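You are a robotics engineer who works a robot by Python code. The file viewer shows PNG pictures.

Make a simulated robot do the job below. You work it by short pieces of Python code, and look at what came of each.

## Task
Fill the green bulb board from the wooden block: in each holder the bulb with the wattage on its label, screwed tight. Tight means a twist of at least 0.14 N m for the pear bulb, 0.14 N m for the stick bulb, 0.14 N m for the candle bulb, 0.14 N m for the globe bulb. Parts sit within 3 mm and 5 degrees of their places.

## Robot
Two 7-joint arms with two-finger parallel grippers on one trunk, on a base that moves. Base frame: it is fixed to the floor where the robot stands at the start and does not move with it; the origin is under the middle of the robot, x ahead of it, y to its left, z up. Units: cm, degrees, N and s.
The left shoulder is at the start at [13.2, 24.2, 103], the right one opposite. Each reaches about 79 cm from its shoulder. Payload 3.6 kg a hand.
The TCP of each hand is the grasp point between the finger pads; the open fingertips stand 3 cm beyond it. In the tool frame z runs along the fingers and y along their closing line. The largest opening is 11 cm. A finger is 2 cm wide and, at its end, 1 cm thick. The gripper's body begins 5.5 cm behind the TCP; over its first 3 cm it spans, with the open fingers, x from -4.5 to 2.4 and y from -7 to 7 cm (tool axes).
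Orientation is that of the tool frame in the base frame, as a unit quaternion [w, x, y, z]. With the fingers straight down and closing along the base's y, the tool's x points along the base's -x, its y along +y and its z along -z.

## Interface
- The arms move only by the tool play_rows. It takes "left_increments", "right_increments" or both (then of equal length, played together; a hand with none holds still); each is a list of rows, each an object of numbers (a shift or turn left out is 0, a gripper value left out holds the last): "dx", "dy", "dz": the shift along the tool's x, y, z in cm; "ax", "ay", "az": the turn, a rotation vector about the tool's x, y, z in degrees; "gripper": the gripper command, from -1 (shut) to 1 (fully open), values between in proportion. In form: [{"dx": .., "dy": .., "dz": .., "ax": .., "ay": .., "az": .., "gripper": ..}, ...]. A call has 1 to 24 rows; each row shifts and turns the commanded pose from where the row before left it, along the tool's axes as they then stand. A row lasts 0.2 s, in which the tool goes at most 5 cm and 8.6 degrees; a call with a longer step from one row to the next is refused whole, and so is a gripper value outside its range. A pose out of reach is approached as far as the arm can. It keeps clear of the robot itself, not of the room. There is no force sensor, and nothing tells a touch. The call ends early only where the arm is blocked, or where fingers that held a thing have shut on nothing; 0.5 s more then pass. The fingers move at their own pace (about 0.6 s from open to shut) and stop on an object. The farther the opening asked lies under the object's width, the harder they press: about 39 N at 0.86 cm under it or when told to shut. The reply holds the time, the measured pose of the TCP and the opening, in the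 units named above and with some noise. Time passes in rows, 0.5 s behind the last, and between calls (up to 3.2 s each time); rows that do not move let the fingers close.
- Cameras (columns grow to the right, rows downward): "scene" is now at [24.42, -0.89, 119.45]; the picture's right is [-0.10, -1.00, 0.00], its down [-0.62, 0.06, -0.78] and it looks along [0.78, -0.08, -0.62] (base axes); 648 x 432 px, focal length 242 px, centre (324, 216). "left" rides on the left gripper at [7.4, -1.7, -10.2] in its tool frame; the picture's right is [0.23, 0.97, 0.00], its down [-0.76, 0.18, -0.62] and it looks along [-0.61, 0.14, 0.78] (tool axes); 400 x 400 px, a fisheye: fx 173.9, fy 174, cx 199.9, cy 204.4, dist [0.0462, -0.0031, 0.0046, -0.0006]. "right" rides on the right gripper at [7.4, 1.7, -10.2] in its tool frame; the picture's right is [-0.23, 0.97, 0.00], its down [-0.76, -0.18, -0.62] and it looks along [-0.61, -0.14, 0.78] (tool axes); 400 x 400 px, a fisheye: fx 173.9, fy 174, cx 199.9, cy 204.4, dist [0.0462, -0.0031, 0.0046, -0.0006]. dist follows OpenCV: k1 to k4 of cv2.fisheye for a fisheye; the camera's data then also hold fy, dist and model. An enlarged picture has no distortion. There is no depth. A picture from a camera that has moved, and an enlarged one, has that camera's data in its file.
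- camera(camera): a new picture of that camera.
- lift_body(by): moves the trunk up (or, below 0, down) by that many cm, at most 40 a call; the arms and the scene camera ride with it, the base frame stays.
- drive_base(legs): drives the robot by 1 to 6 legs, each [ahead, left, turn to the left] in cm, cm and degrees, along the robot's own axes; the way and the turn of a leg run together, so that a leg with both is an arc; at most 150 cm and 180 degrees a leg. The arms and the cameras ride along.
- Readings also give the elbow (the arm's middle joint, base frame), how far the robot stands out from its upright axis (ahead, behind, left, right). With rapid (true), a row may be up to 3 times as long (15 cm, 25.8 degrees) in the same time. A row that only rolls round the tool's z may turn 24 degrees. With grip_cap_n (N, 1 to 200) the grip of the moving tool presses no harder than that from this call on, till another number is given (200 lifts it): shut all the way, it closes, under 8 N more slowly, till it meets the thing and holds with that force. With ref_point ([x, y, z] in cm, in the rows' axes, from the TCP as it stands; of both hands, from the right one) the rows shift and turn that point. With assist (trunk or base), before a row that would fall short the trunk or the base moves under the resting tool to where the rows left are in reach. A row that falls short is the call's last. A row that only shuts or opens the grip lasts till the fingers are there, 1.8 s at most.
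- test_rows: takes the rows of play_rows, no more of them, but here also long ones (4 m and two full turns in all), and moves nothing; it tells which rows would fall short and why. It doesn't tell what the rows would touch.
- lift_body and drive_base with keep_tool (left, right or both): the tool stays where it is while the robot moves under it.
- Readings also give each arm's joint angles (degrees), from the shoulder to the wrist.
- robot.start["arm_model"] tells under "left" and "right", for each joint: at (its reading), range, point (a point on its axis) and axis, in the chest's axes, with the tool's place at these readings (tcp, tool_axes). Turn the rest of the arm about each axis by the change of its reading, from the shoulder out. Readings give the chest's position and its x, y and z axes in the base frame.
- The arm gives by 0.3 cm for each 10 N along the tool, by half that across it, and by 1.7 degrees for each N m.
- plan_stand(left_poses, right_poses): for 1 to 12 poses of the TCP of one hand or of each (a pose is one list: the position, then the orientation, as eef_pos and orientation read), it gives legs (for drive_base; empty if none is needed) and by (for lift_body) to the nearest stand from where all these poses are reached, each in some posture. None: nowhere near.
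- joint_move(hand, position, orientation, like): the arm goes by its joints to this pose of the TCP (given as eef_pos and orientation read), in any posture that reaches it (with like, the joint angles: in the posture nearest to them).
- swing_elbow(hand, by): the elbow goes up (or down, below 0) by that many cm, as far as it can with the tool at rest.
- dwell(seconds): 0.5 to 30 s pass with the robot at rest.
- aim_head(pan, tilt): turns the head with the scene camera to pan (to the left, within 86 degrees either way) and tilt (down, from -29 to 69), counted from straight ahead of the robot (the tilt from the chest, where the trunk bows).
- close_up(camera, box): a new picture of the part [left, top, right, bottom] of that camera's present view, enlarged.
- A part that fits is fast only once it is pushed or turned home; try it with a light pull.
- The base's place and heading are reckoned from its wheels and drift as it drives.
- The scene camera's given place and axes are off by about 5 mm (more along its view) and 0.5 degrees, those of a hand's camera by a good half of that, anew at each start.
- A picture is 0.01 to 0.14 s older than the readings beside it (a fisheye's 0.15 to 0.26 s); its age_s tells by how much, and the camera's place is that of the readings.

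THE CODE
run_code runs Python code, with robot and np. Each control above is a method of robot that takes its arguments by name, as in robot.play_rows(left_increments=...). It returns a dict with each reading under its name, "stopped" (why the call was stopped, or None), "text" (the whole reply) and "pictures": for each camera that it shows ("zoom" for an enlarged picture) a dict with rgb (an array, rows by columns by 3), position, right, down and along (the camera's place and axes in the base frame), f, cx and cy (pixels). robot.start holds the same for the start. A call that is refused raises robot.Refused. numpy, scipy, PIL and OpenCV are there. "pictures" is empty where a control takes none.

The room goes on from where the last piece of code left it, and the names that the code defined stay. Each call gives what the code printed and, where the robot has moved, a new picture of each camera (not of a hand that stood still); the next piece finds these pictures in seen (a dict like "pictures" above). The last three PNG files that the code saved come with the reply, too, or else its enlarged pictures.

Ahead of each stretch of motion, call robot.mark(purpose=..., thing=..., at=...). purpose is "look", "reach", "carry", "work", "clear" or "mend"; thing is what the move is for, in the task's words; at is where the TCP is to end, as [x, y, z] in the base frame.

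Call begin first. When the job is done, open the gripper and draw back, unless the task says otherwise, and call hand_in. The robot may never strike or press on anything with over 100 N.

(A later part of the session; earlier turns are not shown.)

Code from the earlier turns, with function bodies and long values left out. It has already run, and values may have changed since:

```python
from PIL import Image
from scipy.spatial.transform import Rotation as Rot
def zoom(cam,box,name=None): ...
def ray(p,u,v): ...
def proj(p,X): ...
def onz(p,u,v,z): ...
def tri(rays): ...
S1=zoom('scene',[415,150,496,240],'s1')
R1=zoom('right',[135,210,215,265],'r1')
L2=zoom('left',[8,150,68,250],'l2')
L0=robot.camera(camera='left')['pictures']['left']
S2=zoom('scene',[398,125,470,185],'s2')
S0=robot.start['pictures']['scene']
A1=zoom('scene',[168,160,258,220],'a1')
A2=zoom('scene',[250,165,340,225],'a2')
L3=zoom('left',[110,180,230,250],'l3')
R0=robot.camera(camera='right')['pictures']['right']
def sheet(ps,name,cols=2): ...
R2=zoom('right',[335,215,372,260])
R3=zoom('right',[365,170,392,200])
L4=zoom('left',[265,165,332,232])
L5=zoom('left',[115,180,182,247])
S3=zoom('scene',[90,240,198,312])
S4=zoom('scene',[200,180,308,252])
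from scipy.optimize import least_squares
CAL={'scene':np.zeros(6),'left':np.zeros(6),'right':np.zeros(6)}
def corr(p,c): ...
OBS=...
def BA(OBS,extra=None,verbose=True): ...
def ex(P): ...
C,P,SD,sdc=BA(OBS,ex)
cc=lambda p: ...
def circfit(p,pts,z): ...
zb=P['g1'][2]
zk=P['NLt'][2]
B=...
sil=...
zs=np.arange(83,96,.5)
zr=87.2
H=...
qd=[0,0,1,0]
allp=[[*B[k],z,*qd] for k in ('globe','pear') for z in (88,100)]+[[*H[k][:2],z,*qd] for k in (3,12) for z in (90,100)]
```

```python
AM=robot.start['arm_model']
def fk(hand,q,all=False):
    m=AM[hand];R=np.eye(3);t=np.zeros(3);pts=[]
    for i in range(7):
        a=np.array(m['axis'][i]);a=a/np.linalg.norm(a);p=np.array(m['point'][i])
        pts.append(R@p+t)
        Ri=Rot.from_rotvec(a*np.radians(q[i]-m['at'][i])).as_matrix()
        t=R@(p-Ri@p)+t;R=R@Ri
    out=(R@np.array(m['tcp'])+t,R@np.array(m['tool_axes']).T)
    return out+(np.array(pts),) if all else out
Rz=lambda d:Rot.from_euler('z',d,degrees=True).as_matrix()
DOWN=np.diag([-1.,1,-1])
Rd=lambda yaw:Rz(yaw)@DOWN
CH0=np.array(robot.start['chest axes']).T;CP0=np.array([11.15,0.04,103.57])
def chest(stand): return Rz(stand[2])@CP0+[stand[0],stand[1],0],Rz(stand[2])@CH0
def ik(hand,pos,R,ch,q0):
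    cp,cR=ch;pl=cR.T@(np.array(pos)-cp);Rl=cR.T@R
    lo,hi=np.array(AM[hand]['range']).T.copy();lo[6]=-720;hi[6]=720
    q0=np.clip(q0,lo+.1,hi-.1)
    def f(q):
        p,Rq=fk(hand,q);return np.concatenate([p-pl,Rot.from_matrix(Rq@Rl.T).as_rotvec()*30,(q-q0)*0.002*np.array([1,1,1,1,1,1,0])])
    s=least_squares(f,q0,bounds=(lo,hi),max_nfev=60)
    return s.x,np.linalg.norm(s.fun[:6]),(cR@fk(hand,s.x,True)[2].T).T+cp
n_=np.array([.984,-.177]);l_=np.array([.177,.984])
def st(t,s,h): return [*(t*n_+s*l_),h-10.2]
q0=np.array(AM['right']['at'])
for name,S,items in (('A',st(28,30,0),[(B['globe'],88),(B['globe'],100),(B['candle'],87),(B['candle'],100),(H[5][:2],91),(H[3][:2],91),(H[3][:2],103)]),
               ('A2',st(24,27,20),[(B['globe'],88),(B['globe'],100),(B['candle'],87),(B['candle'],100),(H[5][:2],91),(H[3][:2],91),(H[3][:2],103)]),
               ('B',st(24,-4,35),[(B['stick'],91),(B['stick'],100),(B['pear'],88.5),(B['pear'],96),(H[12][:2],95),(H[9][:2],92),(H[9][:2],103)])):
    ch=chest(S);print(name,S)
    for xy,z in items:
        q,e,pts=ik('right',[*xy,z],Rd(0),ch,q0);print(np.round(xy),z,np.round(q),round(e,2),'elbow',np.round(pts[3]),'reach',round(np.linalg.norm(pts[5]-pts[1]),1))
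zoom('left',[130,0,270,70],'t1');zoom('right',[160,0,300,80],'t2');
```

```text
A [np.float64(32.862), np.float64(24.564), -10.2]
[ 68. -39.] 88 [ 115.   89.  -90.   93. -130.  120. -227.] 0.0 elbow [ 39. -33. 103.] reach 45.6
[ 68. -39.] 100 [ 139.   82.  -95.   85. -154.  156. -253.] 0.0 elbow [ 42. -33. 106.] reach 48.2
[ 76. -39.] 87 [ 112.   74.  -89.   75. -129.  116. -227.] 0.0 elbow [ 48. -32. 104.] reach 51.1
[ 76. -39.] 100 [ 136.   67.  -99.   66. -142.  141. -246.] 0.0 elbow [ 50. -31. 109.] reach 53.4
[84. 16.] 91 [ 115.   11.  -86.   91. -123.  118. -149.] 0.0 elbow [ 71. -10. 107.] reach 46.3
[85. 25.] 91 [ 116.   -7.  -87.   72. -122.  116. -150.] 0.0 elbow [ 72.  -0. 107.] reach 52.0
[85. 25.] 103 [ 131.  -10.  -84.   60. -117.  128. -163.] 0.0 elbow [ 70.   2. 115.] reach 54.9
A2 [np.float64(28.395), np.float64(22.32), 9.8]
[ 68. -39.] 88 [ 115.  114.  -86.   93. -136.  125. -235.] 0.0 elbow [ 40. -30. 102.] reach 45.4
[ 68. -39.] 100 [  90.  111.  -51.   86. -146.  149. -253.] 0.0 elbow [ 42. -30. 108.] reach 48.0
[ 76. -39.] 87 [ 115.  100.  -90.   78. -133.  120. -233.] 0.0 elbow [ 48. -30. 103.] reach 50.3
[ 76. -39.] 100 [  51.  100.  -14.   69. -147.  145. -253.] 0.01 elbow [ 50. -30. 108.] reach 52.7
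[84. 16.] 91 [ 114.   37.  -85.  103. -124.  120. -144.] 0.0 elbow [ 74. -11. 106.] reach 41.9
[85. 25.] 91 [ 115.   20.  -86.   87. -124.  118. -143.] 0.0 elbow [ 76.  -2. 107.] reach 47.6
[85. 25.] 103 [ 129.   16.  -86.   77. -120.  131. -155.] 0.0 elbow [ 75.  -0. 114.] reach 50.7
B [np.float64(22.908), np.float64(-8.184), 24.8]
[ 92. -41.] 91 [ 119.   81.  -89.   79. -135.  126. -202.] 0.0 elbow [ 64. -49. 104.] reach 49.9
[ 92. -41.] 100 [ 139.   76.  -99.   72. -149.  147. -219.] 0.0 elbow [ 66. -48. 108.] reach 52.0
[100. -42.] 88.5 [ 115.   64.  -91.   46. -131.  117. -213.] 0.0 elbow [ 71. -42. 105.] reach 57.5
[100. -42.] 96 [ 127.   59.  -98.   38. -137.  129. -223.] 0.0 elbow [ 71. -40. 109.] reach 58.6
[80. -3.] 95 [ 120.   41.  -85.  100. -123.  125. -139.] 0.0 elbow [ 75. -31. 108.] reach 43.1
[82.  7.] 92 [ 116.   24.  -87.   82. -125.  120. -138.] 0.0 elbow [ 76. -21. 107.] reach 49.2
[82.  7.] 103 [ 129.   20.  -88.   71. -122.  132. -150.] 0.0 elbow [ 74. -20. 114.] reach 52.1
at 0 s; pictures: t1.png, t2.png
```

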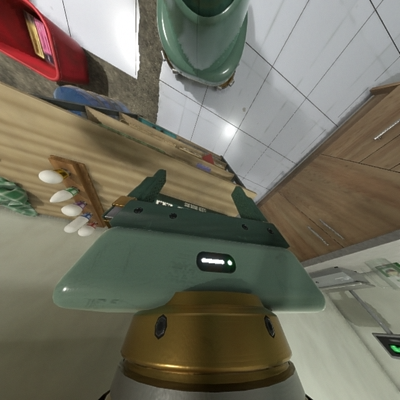

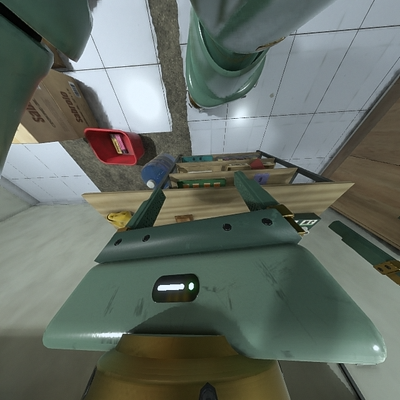

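```python
def xz(a,b):
    (o1,d1),(o2,d2)=a,b
    t=np.linalg.solve(np.array([[d1[0],-d2[0]],[d1[2],-d2[2]]]),(o2-o1)[[0,2]]);return o1+t[0]*d1,o2+t[1]*d2
print('base front',xz(ray(cc(L0),600/3,130/3),ray(cc(R0),730/3,186/3)))
print('plate',xz(ray(cc(L0),600/3,98/3),ray(cc(R0),740/3,160/3)))
print('upper',xz(ray(cc(L0),610/3,8/3),ray(cc(R0),800/3,82/3)),xz(ray(cc(L0),610/3,8/3),ray(cc(R0),750/3,120/3)))
for p,uv in ((R0,(30/3,630/3)),(R0,(120/3,628/3)),(S3,(165,98)),(S3,(100,0)),(R2,(350,48))):
    X=onz(cc(p),*uv,0);print(X,X[:2]@n_)
r=robot.test_rows(right_increments=[{'az':20}]*16);print(r['text'])
S5=zoom('scene',[380,130,434,166]);R4=zoom('right',[5,185,55,225]);sheet([S5,R4],'sh')
```

```text
base front (array([18.383,  1.61 ,  7.879]), array([18.383,  6.654,  7.879]))
plate (array([14.747,  0.797, 16.992]), array([14.747,  6.929, 16.992]))
upper (array([ 6.413,  0.262, 36.012]), array([ 6.413, 12.296, 36.012])) (array([15.609,  2.202, 56.636]), array([15.609, -2.214, 56.636]))
[  67.138 -295.794    0.   ] 118.41923439837255
[  81.547 -223.577    0.   ] 119.81498046926073
[144.966 122.527   0.   ] 120.95972612562072
[162.02 138.73   0.  ] 134.87243336553547
[182.611 171.174   0.   ] 149.39105732271602
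every row is in reach
at 0 s; pictures: scene, sh.png
```

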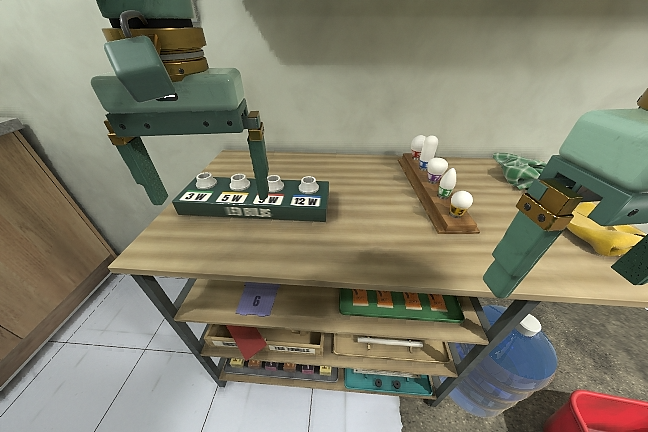

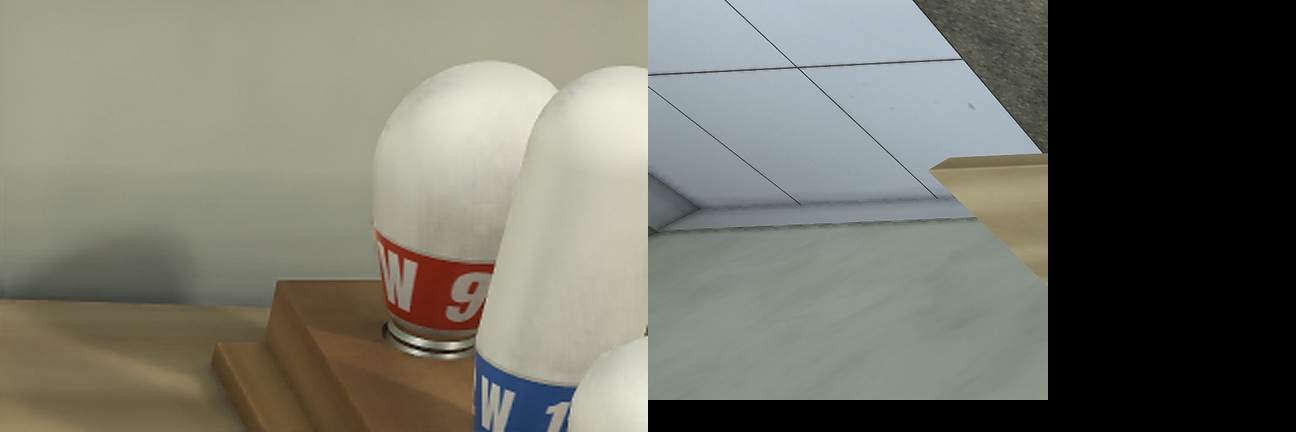

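```python
X=onz(cc(R4),290,198,0);print(X,X[:2]@n_)
SA=st(29.5,25,0)
def simcam(S,pan,tilt):
    h=np.radians(S[2]+pan);t=np.radians(tilt)
    al=np.array([np.cos(h)*np.cos(t),np.sin(h)*np.cos(t),-np.sin(t)]);ri=np.array([np.sin(h),-np.cos(h),0])
    return dict(position=Rz(S[2])@[24,-2,120]+[S[0],S[1],0],right=ri,down=np.cross(al,ri),along=al,f=241.8,cx=324,cy=216)
print(proj(simcam(SA,-24,30),[[*H[3][:2],87],[*H[3][:2],95],[*H[5][:2],87],[*B['globe'],87],[*B['globe'],95],[*B['candle'],87]]))
robot.mark(purpose='look',thing='green bulb board and wooden block',at=[34.5,-22.4,105.8])
r=robot.aim_head(pan=-24,tilt=30);print(r['text']);print(r['right_eef_pos'],r['right_orientation'])
```

```text
Traceback (most recent call last):
  File "code12", line 1, in <module>
    X=onz(cc(R4),290,198,0);print(X,X[:2]@n_)
          ~~^^^^
  File "code8", line 6, in <lambda>
    cc=lambda p:corr(p,CAL[p['cam']])
                           ~^^^^^^^
KeyError: 'cam'
at 0 s; pictures: none, as the robot has not moved
```

```python
def zoom(cam,box,name=None):
    z=robot.close_up(camera=cam,box=[float(b) for b in box]); p=z['pictures']['zoom'];p['cam']=cam
    if name: Image.fromarray(p['rgb']).save(name+'.png')
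    return p
def snap(cam):
    p=robot.camera(camera=cam)['pictures'][cam];p['cam']=cam;return p
R4['cam']='right';S5['cam']='scene'
X=onz(cc(R4),290,198,0);print(X,X[:2]@n_)
SA=st(29.5,25,0)
def simcam(S,pan,tilt):
    h=np.radians(S[2]+pan);t=np.radians(tilt)
    al=np.array([np.cos(h)*np.cos(t),np.sin(h)*np.cos(t),-np.sin(t)]);ri=np.array([np.sin(h),-np.cos(h),0])
    return dict(position=Rz(S[2])@[24,-2,120]+[S[0],S[1],0],right=ri,down=np.cross(al,ri),along=al,f=241.8,cx=324,cy=216)
print(proj(simcam(SA,-24,30),[[*H[3][:2],87],[*H[3][:2],95],[*H[5][:2],87],[*B['globe'],87],[*B['globe'],95],[*B['candle'],87]]))
robot.mark(purpose='look',thing='green bulb board and wooden block',at=[34.5,-22.4,105.8])
r=robot.aim_head(pan=-22,tilt=30);print(r['text']);print(r['right_eef_pos'],r['right_orientation'])
```

```text
[  74.971 -221.083    0.   ] 112.90300233663226
[[119.903 372.982]
 [ 89.74  334.287]
 [201.255 343.944]
 [503.467 262.638]
 [519.254 229.9  ]
 [467.081 242.345]]
time: 1.2
left_eef_pos: [49.72, 9.47, 106.29]
left_orientation: [-0.001, -0.001, 1.0, -0.001]
left_grip_width: 11.0
left_joint angles: [144.1, 25.7, -96.1, 94.2, 164.0, -120.4, 110.0]
left_elbow: [37.04, 35.16, 120.02]
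right_eef_pos: [34.52, -22.41, 105.83]
right_orientation: [-0.001, 0.0, 1.0, 0.0]
right_grip_width: 11.01
right_joint angles: [135.8, 55.9, -69.3, 130.3, -103.5, 142.5, -150.6]
right_elbow: [30.19, -48.39, 113.12]
trunk travel left (down, up): [-15.0, 61.3]
robot x, y, heading: [0.19, -0.16, 0.1]
stands out: [55.3, 27.0, 41.6, 55.4]
chest position: [11.34, -0.1, 103.57]
chest axes: [[0.9496, 0.0, -0.3134], [0.0, 1.0, 0.0001], [0.3134, -0.0001, 0.9496]]
head pan, tilt: [-22.1, 29.9]
[34.52, -22.41, 105.83] [-0.001, 0.0, 1.0, 0.0]
at 1 s; pictures: scene
```

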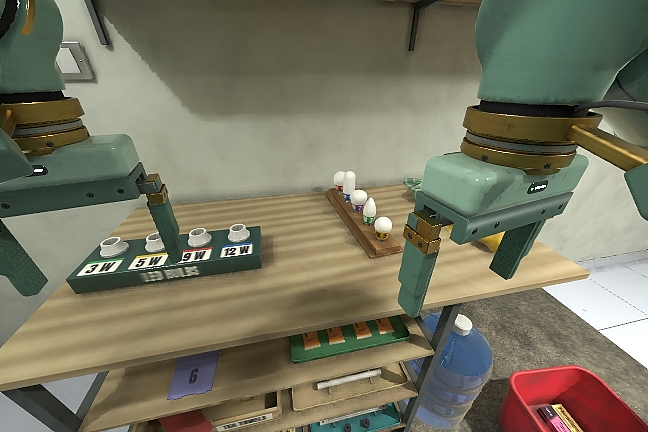

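```python
S6=snap('scene');q=cc(S6);print(S6['position'])
def onwall(p,u,v,t=112.5):
    o,d=ray(p,u,v);X=o+d*(t-o[:2]@n_)/(d[:2]@n_);return X,X[:2]@l_
for uv in [(107,45),(411,50),(416,8),(380,2),(460,5)]: print(onwall(q,*uv))
o=q['position']
for uv in [(463,122),(477,40),(484,0),(590,128)]:
    o,d=ray(q,*uv);c=np.array([34.5,-22.4]);k=(c-o[:2])@d[:2]/(d[:2]@d[:2]);X=o+k*d;print('wrist r',np.linalg.norm(X[:2]-c),X[2]-105.83)
S7=zoom('scene',[380,190,570,320],'f1')
S8=zoom('scene',[170,205,278,277],'f2')
```

```text
[ 24.24  -3.52 120.79]
(array([117.946,  20.109, 128.015]), np.float64(40.66407243168311))
(array([102.289, -66.934, 128.404]), np.float64(-47.75827909431083))
(array([102.367, -66.503, 139.115]), np.float64(-47.32019018213739))
(array([104.488, -54.709, 140.014]), np.float64(-35.339703170282654))
(array([ 99.699, -81.334, 140.45 ]), np.float64(-62.385466804973746))
wrist r 3.418926121018161 12.225135923945984
wrist r 3.8911769929474254 17.151290882920705
wrist r 4.0704667049723255 19.11095740786402
wrist r 3.3603717211449675 12.532825212783294
at 1 s; pictures: f1.png, f2.png
```

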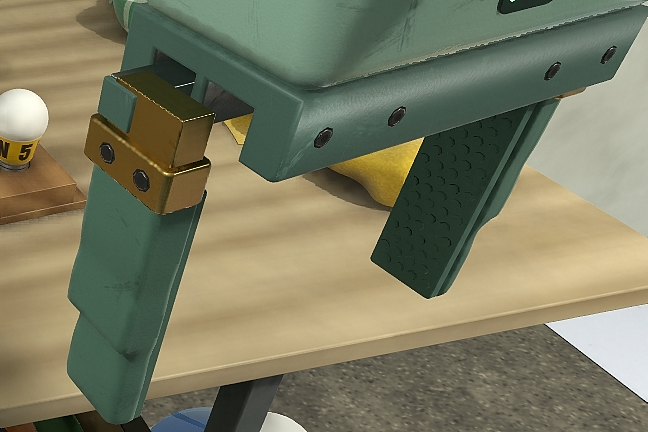

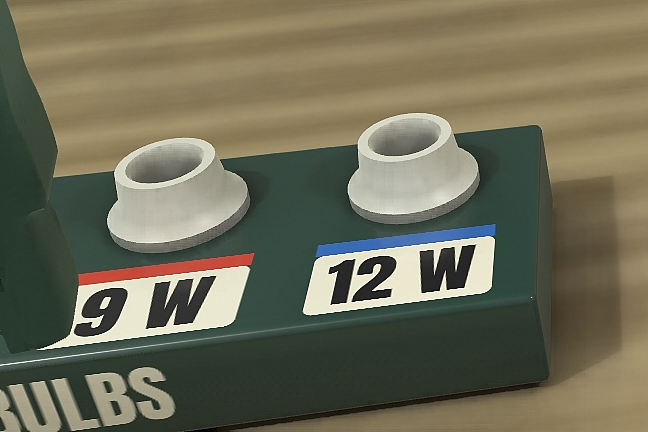

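```python
LAST=r
def leg(to):
    x,y,h=LAST['robot x, y, heading'];th=to[2]-h
    v=Rz(-h-th/2)@np.array([to[0]-x,to[1]-y,0])/np.sinc(np.radians(th/2)/np.pi)
    return [float(v[0]),float(v[1]),float(th)]
lg=leg(SA);print(lg)
at=Rz(SA[2])@[34.3,-22.3,105.8]+[SA[0],SA[1],0]
robot.mark(purpose='reach',thing='candle bulb (3 W)',at=[float(a) for a in at])
LAST=robot.drive_base(legs=[lg]);print(LAST['text'])
```

```text
[31.45634420280409, 22.420812227762767, -10.299999999999999]
time: 6.3
left_eef_pos: [84.64, 19.42, 106.24]
left_orientation: [-0.001, 0.089, 0.996, 0.0]
left_grip_width: 11.0
left_joint angles: [144.0, 25.7, -96.1, 94.1, 163.9, -120.3, 110.0]
left_elbow: [76.85, 46.83, 119.73]
right_eef_pos: [64.06, -9.35, 105.72]
right_orientation: [-0.001, 0.09, 0.996, 0.0]
right_grip_width: 11.01
right_joint angles: [135.8, 55.9, -69.3, 130.3, -103.5, 142.5, -150.6]
right_elbow: [55.24, -34.24, 113.21]
trunk travel left (down, up): [-15.0, 61.3]
robot x, y, heading: [33.94, 18.56, -10.1]
stands out: [55.3, 32.1, 41.5, 55.4]
chest position: [45.2, 16.86, 103.72]
chest axes: [[0.9343, -0.1691, -0.3138], [0.1782, 0.984, 0.0002], [0.3087, -0.0561, 0.9495]]
head pan, tilt: [-22.1, 29.9]
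at 6 s; pictures: scene, right, left
```

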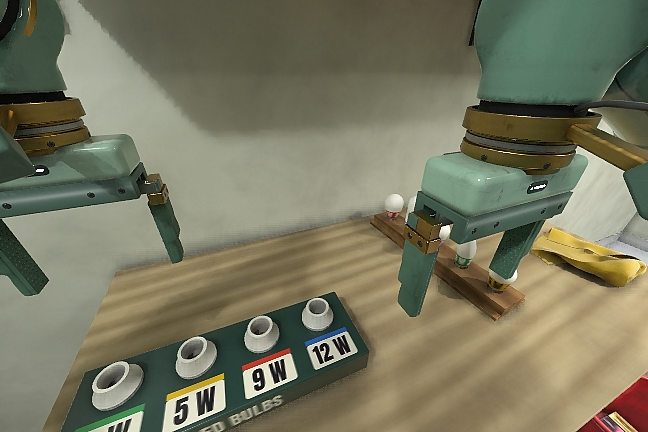

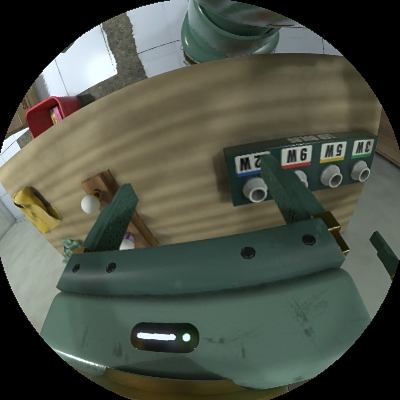

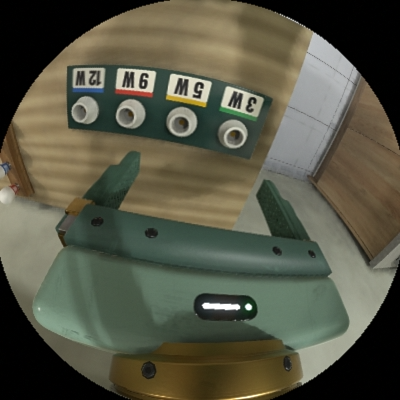

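```python
def zat(cam,X,half=None,full=None):
    f=full or snap(cam);u,v=proj(cc(f),X)[0]
    if cam=='scene': w,h=(54,36) if half is None else (half*1.5,half);W,Hh=648,432
    else: w=h=half or 33;W=Hh=400
    u=np.clip(u,w,W-w);v=np.clip(v,h,Hh-h)
    return zoom(cam,[u-w,v-h,u+w,v+h])
def circ(c,r,n=72):
    a=np.linspace(0,2*np.pi,n,endpoint=False);return np.array(c)+r*np.stack([np.cos(a),np.sin(a),0*a],1)
def draw(p,curves,col=(255,0,0)):
    q=dict(p);im=p['rgb'].copy();k=cc(p)
    for C in curves:
        for u,v in proj(k,C):
            if 0<=u<im.shape[1] and 0<=v<im.shape[0]: im[int(v),int(u)]=col;im[min(int(v)+1,im.shape[0]-1),int(u)]=col
    q['rgb']=im;return q
FA={c:snap(c) for c in CAL}
ZH={(c,k):zat(c,[*H[k][:2],87],half=(None if c=='scene' else 22),full=FA[c]) for c in CAL for k in H}
sheet([draw(ZH['scene',k],[circ([*H[k][:2],87.2],1.95)]) for k in H],'sh')
sheet([draw(ZH[c,k],[circ([*H[k][:2],87.2],1.95)]) for c in('left','right') for k in H],'sh2',4)
```

```text
at 6 s; pictures: sh.png, sh2.png
```

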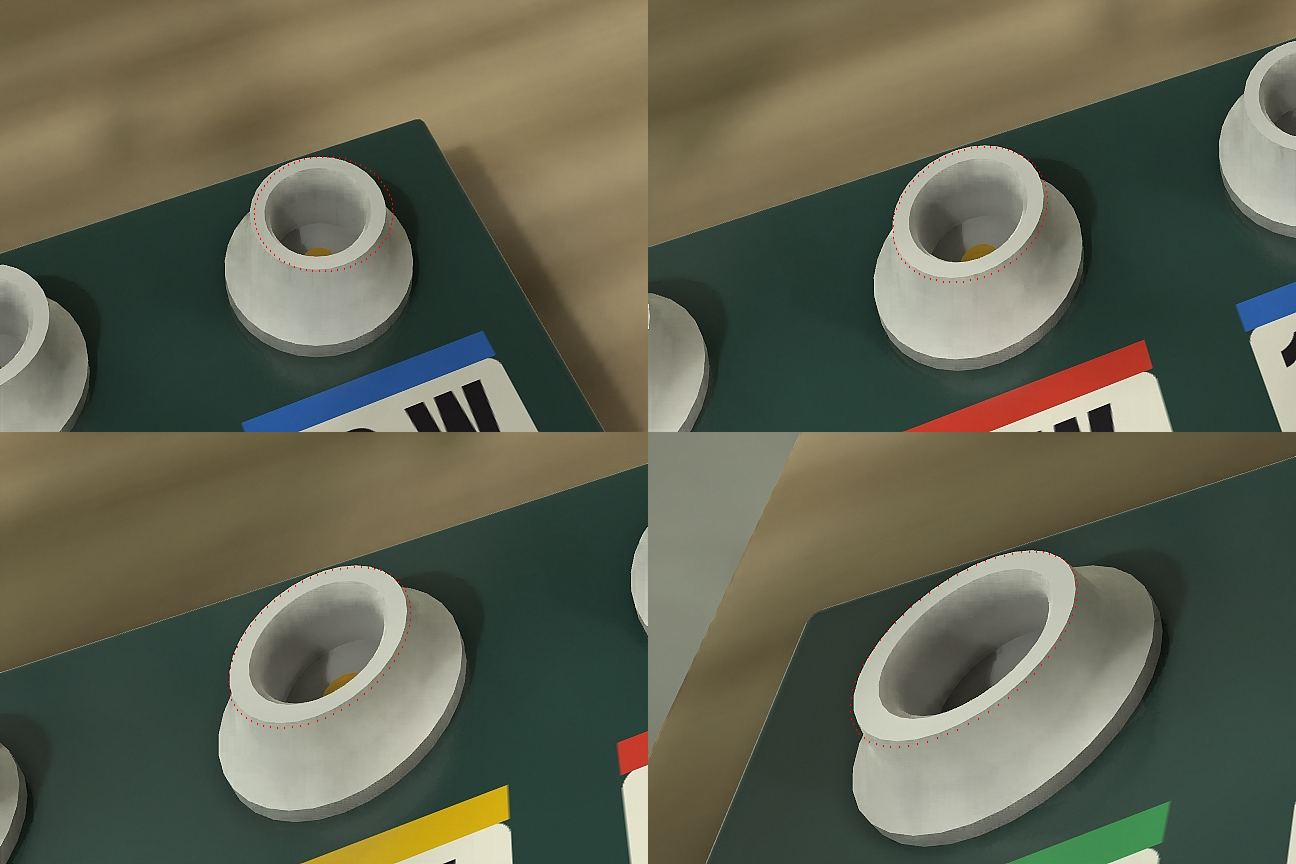

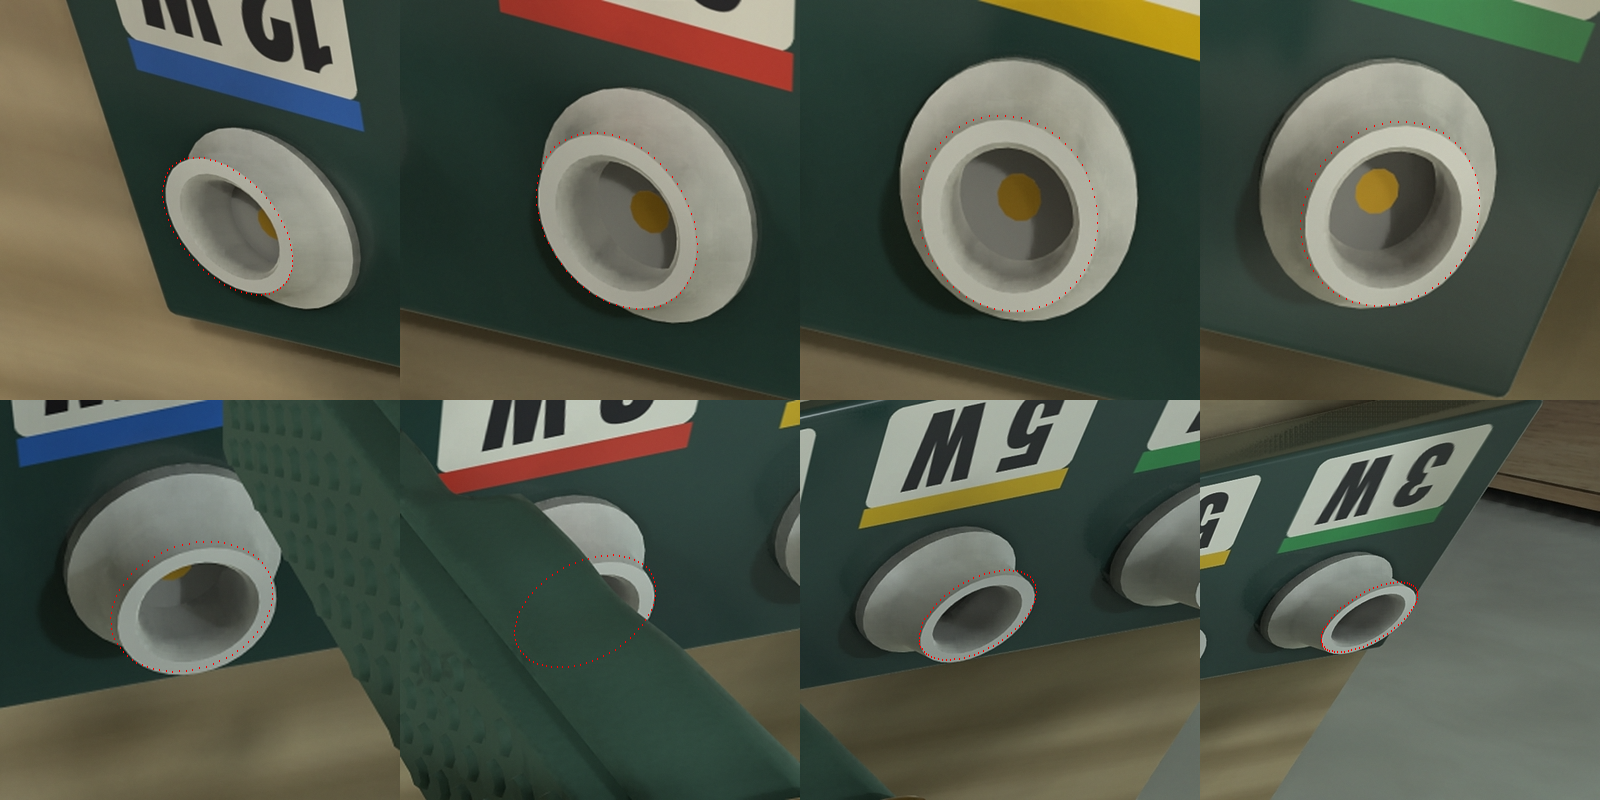

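```python
from scipy.ndimage import map_coordinates,gaussian_filter
def rimfit(p,c,rin=1.47,angles=None,win=.3):
    k=cc(p);g=gaussian_filter(p['rgb'].astype(float).mean(2),1.0);c=np.array(c,float);r=rin
    a=np.radians(np.arange(0,360,4) if angles is None else angles)
    for w in (win,.15,.1):
        rs=np.linspace(r-w,r+w,61);Q=[]
        for t in a:
            d=np.array([np.cos(t),np.sin(t),0]);X=c+rs[:,None]*d;uv=proj(k,X)
            s=map_coordinates(g,[uv[:,1]-.5,uv[:,0]-.5],order=1,mode='nearest');ds=np.gradient(s,rs);i=ds.argmax()
            if 0<i<60 and ds[i]>80: Q.append(X[i,:2])
        Q=np.array(Q);s=least_squares(lambda x:np.linalg.norm(Q-x[:2],axis=1)-x[2],[*c[:2],r],loss='cauchy',f_scale=.02)
        c[:2]=s.x[:2];r=s.x[2]
    return c,r,len(Q),np.median(abs(s.fun)),proj(k,c)[0]
for k in H:
    OBS['H%d'%k]=[]
    for c in CAL:
        if (c,k)==('right',9): continue
        o=rimfit(ZH[c,k],[*H[k][:2],87.2]);print(k,c,o[0],round(o[1],3),o[2],round(o[3],3));OBS['H%d'%k].append((ZH[c,k],*o[4]))
ex0=ex
def ex(P): return ex0(P)+[(P['H%d'%k][2]-P['H3'][2])/.03 for k in (5,9,12)]
C,P,SD,sdc=BA(OBS,ex,False);CAL.update(C);print(C,sdc)
HP={k:P['H%d'%k] for k in H};print(HP,SD['H3'])
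PROF={'globe':[(82.7,1.35),(84.2,1.7),(87,2.25),(88.5,1.65)],'candle':[(82.7,1.35),(86.7,1.8),(89.5,1.2),(91.6,.1)]}
zs_=[zat('scene',[71,-39,85],full=FA['scene']),zat('right',[66,-38.6,84],half=28,full=FA['right'])]
sheet([draw(p,[circ([*B[b],z],r_,40) for b in PROF for z,r_ in PROF[b]]) for p in zs_],'sh')
```

```text
12 scene [80.433 -2.807 87.2  ] 1.493 86 0.011
12 left [80.329 -2.899 87.2  ] 1.5 78 0.012
12 right [80.545 -2.849 87.2  ] 1.495 83 0.008
9 scene [82.105  6.607 87.2  ] 1.491 88 0.01
9 left [82.043  6.529 87.2  ] 1.484 85 0.018
5 scene [83.768 16.003 87.2  ] 1.497 85 0.007
5 left [83.793 16.056 87.2  ] 1.453 79 0.012
5 right [83.877 16.005 87.2  ] 1.495 87 0.013
3 scene [85.432 25.397 87.2  ] 1.495 87 0.007
3 left [85.457 25.51  87.2  ] 1.464 88 0.014
3 right [85.573 25.438 87.2  ] 1.483 88 0.015
{'scene': array([ 0.414,  0.021, -0.575, -0.302,  0.076,  0.18 ]), 'left': array([-0.227,  0.305, -0.261,  0.271, -0.015, -0.025]), 'right': array([ 0.286, -0.312,  0.266,  0.015,  0.167,  0.095])} [[0.152 0.201 0.157 0.16  0.157 0.12 ]
 [0.183 0.216 0.21  0.176 0.139 0.138]
 [0.191 0.176 0.205 0.159 0.153 0.131]]
{12: array([80.366, -2.748, 87.302]), 9: array([82.055,  6.62 , 87.296]), 5: array([83.794, 16.052, 87.276]), 3: array([85.464, 25.456, 87.288])} [0.262 0.216 0.296]
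at 6 s; pictures: sh.png
```

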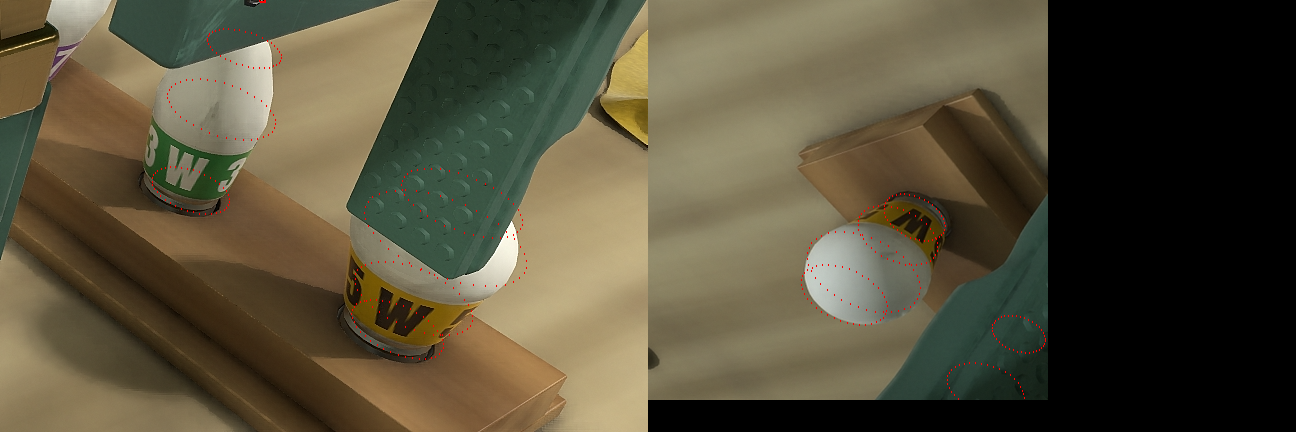

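```python
OBS['NLtA']=[(zs_[0],528,421),(zs_[1],274,124)];OBS['NRtA']=[(zs_[0],566,378),(zs_[1],151,164)]
ex1=ex
def ex(P): return ex1(P)+list((P['NLtA']-P['NLt'])/[.5,.5,.1])+list((P['NRtA']-P['NRt'])/[.5,.5,.1])
C,P,SD,sdc=BA(OBS,ex,False);CAL.update(C);print(C,[P[k] for k in('NLt','NLtA','NRt','NRtA')])
HP={k:P['H%d'%k] for k in H};print(HP)
zk=P['NLtA'][2]
print(circfit(cc(zs_[0]),[(141,180),(152,198),(175,212),(203,217),(220,206)],zk),circfit(cc(zs_[0]),[(337,318),(350,339),(380,357),(415,363),(435,349)],zk))
def pose(hand,r=None):
    r=r or LAST;w,x,y,z=r[hand+'_orientation'];return np.array(r[hand+'_eef_pos'],float),Rot.from_quat([x,y,z,w]).as_matrix()
def yaw_of(R): return np.degrees(np.arctan2(-R[1,0],-R[0,0]))
gw=lambda w:float(w/5.5-1)
def mkrows(p,R,traj):
    rows=[]
    for it in traj:
        p2,R2=it[0],it[1];d=R.T@(np.array(p2)-p);a=np.degrees(Rot.from_matrix(R.T@R2).as_rotvec())
        row=dict(zip(('dx','dy','dz','ax','ay','az'),map(float,[*d,*a])))
        if len(it)>2 and it[2] is not None: row['gripper']=float(it[2])
        rows.append(row);p,R=np.array(p2),R2
    return rows
def prof(n,ramp=3):
    v=np.minimum(1,np.minimum(np.arange(1,n+1),np.arange(n,0,-1))/(ramp+0.));return np.cumsum(v)/v.sum()
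def bez(pts,s):
    pts=np.array(pts,float)
    while len(pts)>1: pts=pts[:-1]*(1-s)+pts[1:]*s
    return pts[0]
def slerp(R1,R2,s): return R1@Rot.from_rotvec(Rot.from_matrix(R1.T@R2).as_rotvec()*s).as_matrix()
pr,Rr=pose('right');pl,Rl=pose('left')
RL=Rz(-70)@Rot.from_euler('y',-35,degrees=True).as_matrix()@DOWN;print(RL[:,2])
N=18;ss=prof(N)
tgt=np.array([75.4,-39.0,96.5])
rowsR=mkrows(pr,Rr,[(bez([pr,[70,-27,104],tgt+[0,0,5],tgt],s),slerp(Rr,Rd(-140),s),gw(11-4.5*s)) for s in ss])
rowsL=mkrows(pl,Rl,[(bez([pl,[83,40,103],[74,53,101]],s),slerp(Rl,RL,s)) for s in ss])
print(robot.test_rows(right_increments=rowsR,left_increments=rowsL)['text'])
print(robot.camera(camera='scene').keys())
```

```text
{'scene': array([ 0.402,  0.043, -0.594, -0.308,  0.227,  0.19 ]), 'left': array([-0.271,  0.221, -0.316,  0.309, -0.15 , -0.003]), 'right': array([ 0.259, -0.271,  0.176,  0.054,  0.095,  0.043])} [array([ 63.396, -34.477,  82.803]), array([ 62.866, -36.92 ,  82.991]), array([ 62.815, -41.514,  82.69 ]), array([ 63.252, -41.3  ,  82.637])]
{12: array([80.22 , -2.789, 87.414]), 9: array([81.9  ,  6.566, 87.408]), 5: array([83.65 , 15.955, 87.386]), 3: array([85.322, 25.314, 87.4  ])}
[ 75.351 -38.625   1.377] [ 67.506 -37.826   1.441]
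[ 0.196 -0.539 -0.819]
left hand would fall short: row 17, 18 (row 17: joint 5 at its end (1 is at the shoulder); short by 0.7 cm and 1.0 degrees; another posture of the arm reaches the last pose; with assist the robot looks for a place from which the rows are in reach)
dict_keys(['stopped', 'text', 'taken', 'pictures'])
at 6 s; pictures: scene
```

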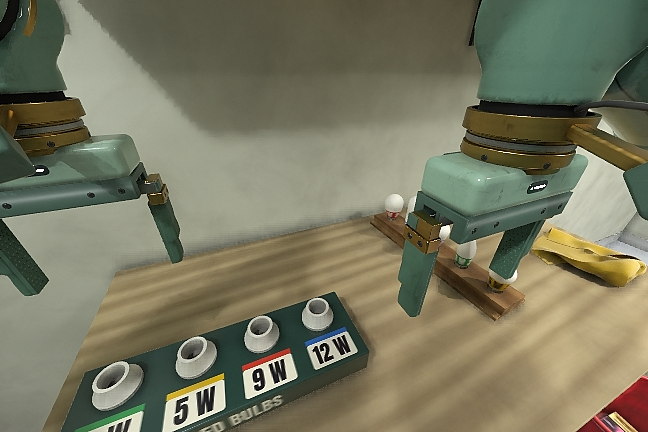

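```python
del OBS['NLtA']
def ex(P): return ex1(P)+list((P['NRtA']-P['NRt'])/[.5,.5,.1])
C,P,SD,sdc=BA(OBS,ex,False);CAL.update(C);print(C,[P[k] for k in('NLt','NRt','NRtA')])
HP={k:P['H%d'%k] for k in H};print(HP)
zk=P['NRtA'][2]
print(circfit(cc(zs_[0]),[(141,180),(152,198),(175,212),(203,217),(220,206)],zk),circfit(cc(zs_[0]),[(337,318),(350,339),(380,357),(415,363),(435,349)],zk))
for pos,yaw,tilt in (([76,52,103],-70,30),([78,52,101],-70,35),([78,52,104],-65,35),([76,52,104],-70,25),([80,52,102],-70,30)):
    RL=Rz(yaw)@Rot.from_euler('y',-tilt,degrees=True).as_matrix()@DOWN
    rowsL=mkrows(pl,Rl,[(bez([pl,[83,40,104],pos],s),slerp(Rl,RL,s)) for s in ss])
    print(pos,yaw,tilt,robot.test_rows(right_increments=rowsR,left_increments=rowsL)['text'])
```

```text
{'scene': array([ 0.443, -0.074, -0.512, -0.325,  0.119,  0.142]), 'left': array([-0.304,  0.373, -0.226,  0.297, -0.047, -0.056]), 'right': array([ 0.178, -0.213,  0.382, -0.013,  0.233,  0.035])} [array([ 63.785, -34.599,  82.585]), array([ 63.147, -41.606,  82.544]), array([ 63.472, -41.474,  82.534])]
{12: array([80.446, -2.874, 87.292]), 9: array([82.13 ,  6.508, 87.282]), 5: array([83.87 , 15.948, 87.259]), 3: array([85.537, 25.361, 87.274])}
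[ 75.782 -39.327   1.395] [ 67.833 -38.536   1.46 ]
[76, 52, 103] -70 30 left hand would fall short: row 17, 18 (row 17: joint 5 at its end (1 is at the shoulder); short by 1.0 cm and 2.0 degrees; another posture of the arm reaches the last pose; with assist the robot looks for a place from which the rows are in reach)
[78, 52, 101] -70 35 every row is in reach
[78, 52, 104] -65 35 every row is in reach
[76, 52, 104] -70 25 left hand would fall short: row 14, 15, 16, 17, 18 (row 14: joint 1, 5 at its end (1 is at the shoulder); short by 1.1 cm and 2.0 degrees; another posture of the arm reaches the last pose; with assist the robot looks for a place from which the rows are in reach)
[80, 52, 102] -70 30 every row is in reach
at 6 s; pictures: scene
```

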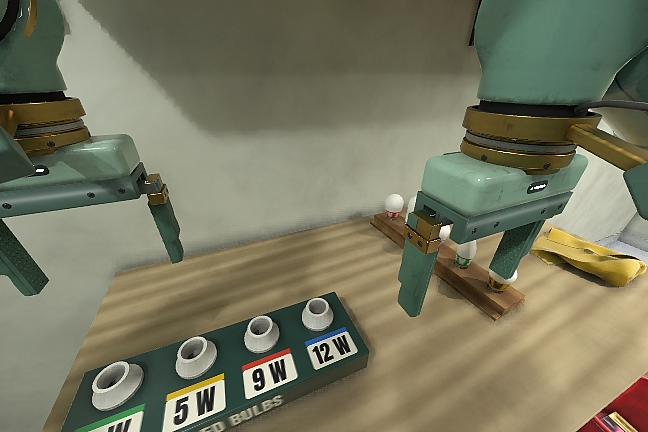

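```python
N=19;ss=prof(N)
RL=Rz(-70)@Rot.from_euler('y',-35,degrees=True).as_matrix()@DOWN
tgt=np.array([75.7,-39.3,95.5])
rowsR=mkrows(pr,Rr,[(bez([pr,[70,-27,104],tgt+[0,0,5],tgt],s),slerp(Rr,Rd(-140),s),gw(11-4.8*s)) for s in ss])
rowsL=mkrows(pl,Rl,[(bez([pl,[83,40,104],[79,52,101]],s),slerp(Rl,RL,s)) for s in ss])
def show(r=None):
    r=r or LAST;p,R=pose('right',r)
    print('t',r['time'],'stop',r['stopped'],'p',p,'yaw',round(yaw_of(R),2),'tilt',np.round(np.degrees(R[:2,2]),2),'w',r['right_grip_width'],'q',r['right_joint angles'],'chest',r['chest position'])
fl=lambda a:[float(x) for x in a]
robot.mark(purpose='reach',thing='candle bulb (3 W)',at=[75.7,-39.3,88.0])
LAST=robot.play_rows(right_increments=rowsR,left_increments=rowsL);show();print(LAST['text'])
```

```text
t 11.2 stop None p [ 75.61 -39.32  95.68] yaw -139.91 tilt [-0.08  0.22] w 6.2 q [126.9, 74.4, -92.2, 87.4, -135.7, 134.7, -87.1] chest [45.21, 16.88, 103.65]
time: 11.2
left_eef_pos: [78.96, 51.96, 100.96]
left_orientation: [0.245, 0.547, 0.782, -0.172]
left_grip_width: 11.0
left_joint angles: [125.7, 104.4, -76.2, 120.0, 160.7, -110.9, 0.5]
left_elbow: [51.52, 71.57, 102.28]
right_eef_pos: [75.61, -39.32, 95.68]
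right_orientation: [-0.002, 0.94, 0.343, 0.0]
right_grip_width: 6.2
right_joint angles: [126.9, 74.4, -92.2, 87.4, -135.7, 134.7, -87.1]
right_elbow: [47.79, -37.95, 106.36]
left joints allow a turn about the tool's z of: [180.0, -190.0]
right joints allow a turn about the tool's z of: [270.0, -90.0]
trunk travel left (down, up): [-15.0, 61.3]
robot x, y, heading: [33.93, 18.55, -10.1]
stands out: [60.0, 32.1, 61.1, 59.8]
chest position: [45.21, 16.88, 103.65]
chest axes: [[0.9345, -0.1692, -0.3132], [0.1781, 0.984, 0.0], [0.3082, -0.0558, 0.9497]]
head pan, tilt: [-22.1, 29.9]
at 11 s; pictures: scene, right, left
```

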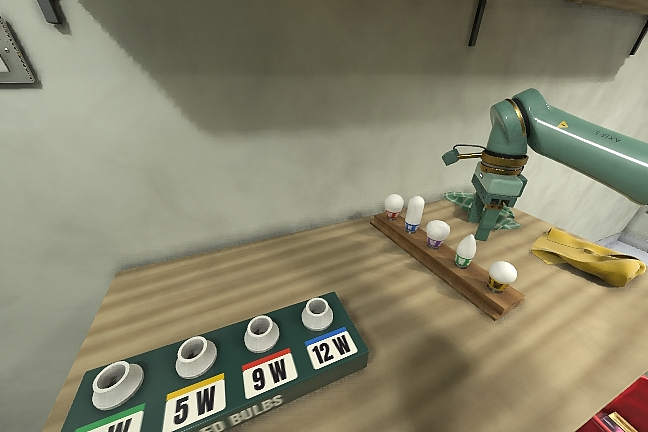

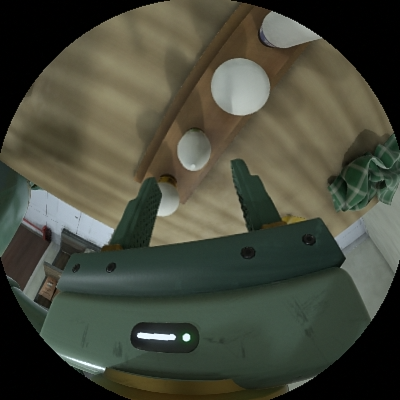

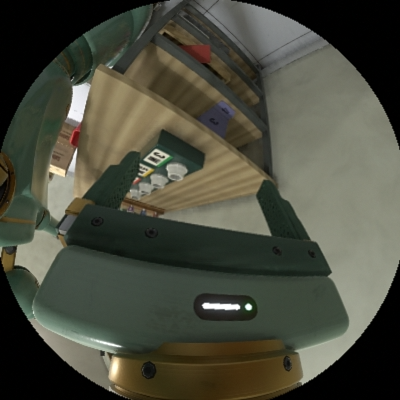

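```python
F1={c:snap(c) for c in CAL}
a=zat('scene',[75.7,-39.3,89],full=F1['scene']);b=zat('scene',[66,-38.5,84],full=F1['scene'])
c_=zoom('right',[160,115,228,183]);d_=zoom('right',[125,150,205,230]);e_=zoom('right',[205,145,285,225]);f_=zoom('right',[200,48,280,128])
g_=zat('left',HP[5]*.5+HP[3]*.5,half=33,full=F1['left'])
sheet([a,b],'sh');sheet([c_,d_,e_,f_,draw(g_,[circ(HP[k],1.5) for k in HP])],'sh2',3)
V1=dict(a=a,b=b,c=c_,d=d_,e=e_,f=f_,g=g_,pose=pose('right'),w=6.2)
```

```text
at 11 s; pictures: sh.png, sh2.png
```

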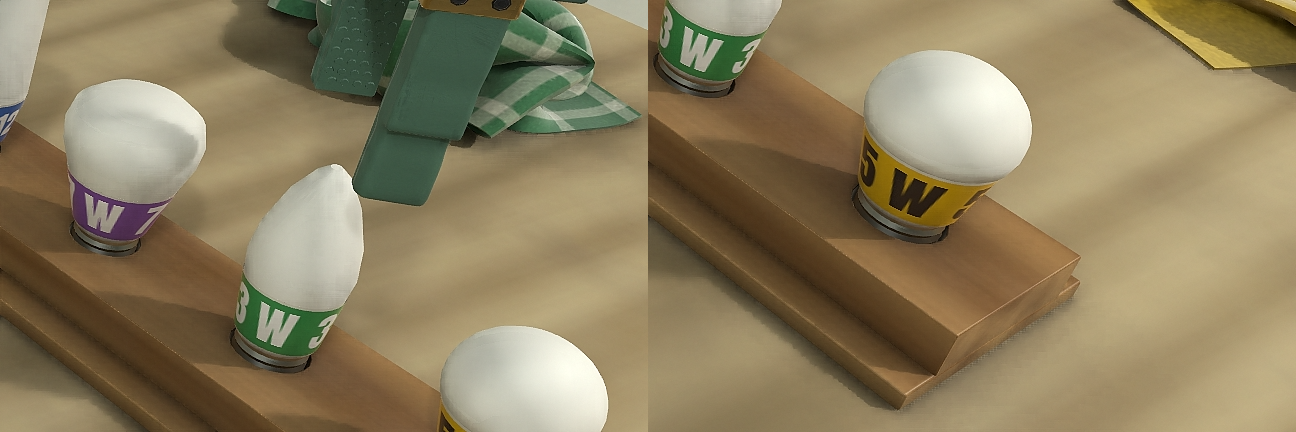

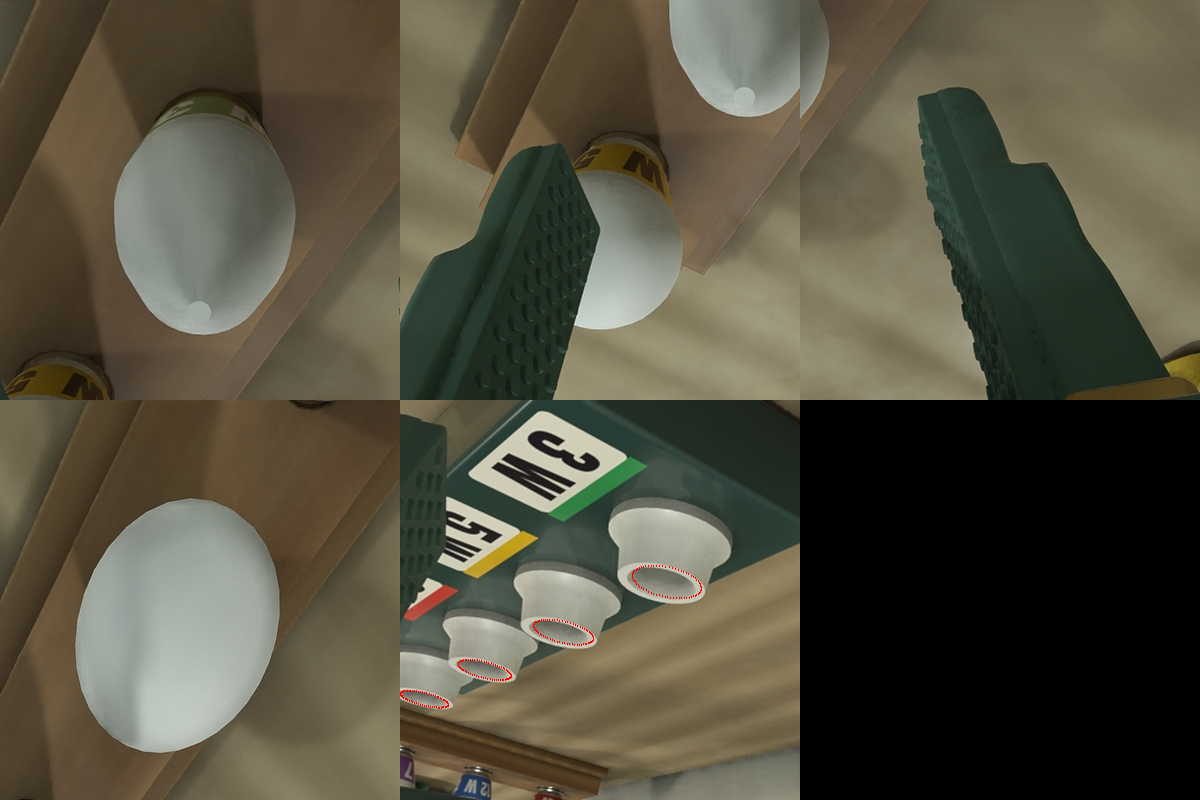

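```python
OBS['tipA']=[(a,335,167),(c_,199,313)]
OBS['NRtA']=[(zs_[0],566,378),(zs_[1],151,164),(b,432,256),(d_,304,273)]
OBS['NLtA']=[(b,308,337),(zs_[1],274,124)]
for k in (3,5,9):
    o=rimfit(g_,HP[k],1.5,win=.25);print(o);OBS['H%d'%k].append((g_,*o[4]))
def ex(P): return ex1(P)+list((P['NRtA']-P['NRt'])/[.5,.5,.1])+list((P['NLtA']-P['NLt']-P['NRtA']+P['NRt'])/.1)+list((P['tipA']-P['tip']-P['NRtA']+P['NRt'])/.1)
C,P,SD,sdc=BA(OBS,ex,True);CAL.update(C);print(C,sdc)
HP={k:P['H%d'%k] for k in H}
def intool(p,ps):
    t,R=ps;q=cc(p);q['position']=R.T@(q['position']-t)
    for k in('right','down','along'): q[k]=R.T@q[k]
    return q
print([onz(intool(p,V1['pose']),u,v,3) for p,u,v in [(d_,159,143),(d_,200,229),(e_,118,96)]])
print([onz(intool(a,V1['pose']),u,v,3) for u,v in [(311,89),(374,97),(357,196),(424,206)]])
print(circfit(cc(a),[(230,338),(241,356),(265,370),(293,373),(311,360)],P['NRtA'][2]))
```

```text
(array([85.429, 25.007, 87.274]), np.float64(1.496517814027296), 84, np.float64(0.017143965163816444), array([261.539, 183.946]))
(array([83.719, 15.597, 87.259]), np.float64(1.4810071668351998), 76, np.float64(0.02519395592378737), array([158.759, 233.076]))
(array([81.963,  6.343, 87.282]), np.float64(1.447052434510831), 62, np.float64(0.02867466794967577), array([ 81.332, 269.609]))
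tc [60.836 40.17  80.104] [-0.   1.2 -0.5  1.2  0.1  0.4]
fA [28.075  5.188 -0.005] [-0.2 -0.8  0.5  0.6]
fB [34.792 44.678 -0.005] [-0.2 -0.6  0.5  0.5]
fC [41.832 84.264  0.002] [ 0.1  0.3 -0.2 -0.3]
fD [81.514 77.627  0.002] [0.2 0.4 0.1 0.4]
fE [ 88.268 116.784   0.004] [-0.8  0.4 -1.5  0.4]
tip [ 75.131 -38.42   91.622] [-1.6 -1.1 -0.   0.7]
NLt [ 64.289 -34.687  82.399] [ 0.6  0.6  1.   1.2 -0.7 -0.4]
NRt [ 63.718 -41.858  82.267] [ 2.1  0.8  0.5  0.8 -0.5 -0.8]
NLb [ 64.122 -33.013  79.995] [-0.4 -0.4 -0.1 -0.4 -0.3 -0.1]
NRb [ 63.302 -43.025  79.958] [ 0.5 -0.8  0.1 -0.4  0.6 -0.3]
bTL [77.362 31.881 84.678] [0.  0.1 0.  0.1]
g1 [82.317 29.618 84.681] [-0.3 -0.1 -0.6 -0.2]
Ltop [74.08  18.054 81.956] [ 0.6 -0.3  2.1 -0.4]
W12 [72.466 -4.06  84.643] [-0.1 -0.7  0.1 -0.8]
sc1 [ 47.108  13.972 112.776] [0.1 0.1 0.1 0.1]
sc2 [ 47.114  11.922 112.786] [1.4 0.3 0.7 0.2]
sc3 [ 47.183   6.963 112.763] [-0.5  0.6 -0.2  0.2]
sc4 [ 47.24    4.922 112.721] [-0.3  0.7 -0.2  0.2]
H12 [80.564 -2.922 87.366] [-0.1 -0.6  0.1  0.3 -0.2 -0.9]
H9 [82.168  6.465 87.363] [ 0.4 -0.3  0.6 -0.3  0.2 -0. ]
H5 [83.829 15.899 87.351] [-0.8 -0.6 -0.8 -0.6  0.3 -0.2  0.6 -0.4]
H3 [85.425 25.306 87.36 ] [-0.7 -0.2 -1.6 -0.1  0.5 -0.5  0.3 -0.6]
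NRtA [ 63.984 -42.293  82.137] [-0.8 -0.9  0.   1.9 -0.8  1.  -1.5  6.6]
tipA [ 75.85  -38.587  91.598] [ 2.2  0.8  0.3 -0.3]
NLtA [ 64.538 -35.153  82.267] [ 0.6 -0.1  1.2  0.1]
{'scene': array([ 0.606, -0.221, -0.397, -0.386, -0.193, -0.068]), 'left': array([-0.431,  0.342, -0.287,  0.274,  0.291, -0.399]), 'right': array([ 0.061,  0.009,  0.432, -0.006,  0.434, -0.271])} [[0.14  0.161 0.135 0.131 0.109 0.103]
 [0.12  0.149 0.157 0.149 0.097 0.115]
 [0.113 0.111 0.169 0.134 0.11  0.096]]
[array([ 1.028, -3.715,  3.   ]), array([-0.932, -3.663,  3.   ]), array([1.084, 2.827, 3.   ])]
[array([1.22 , 3.226, 3.   ]), array([-0.899,  3.319,  3.   ]), array([ 1.009, -3.858,  3.   ]), array([-0.979, -3.804,  3.   ])]
[ 76.384 -39.906   1.435]
at 11 s; pictures: none, as the robot has not moved
```

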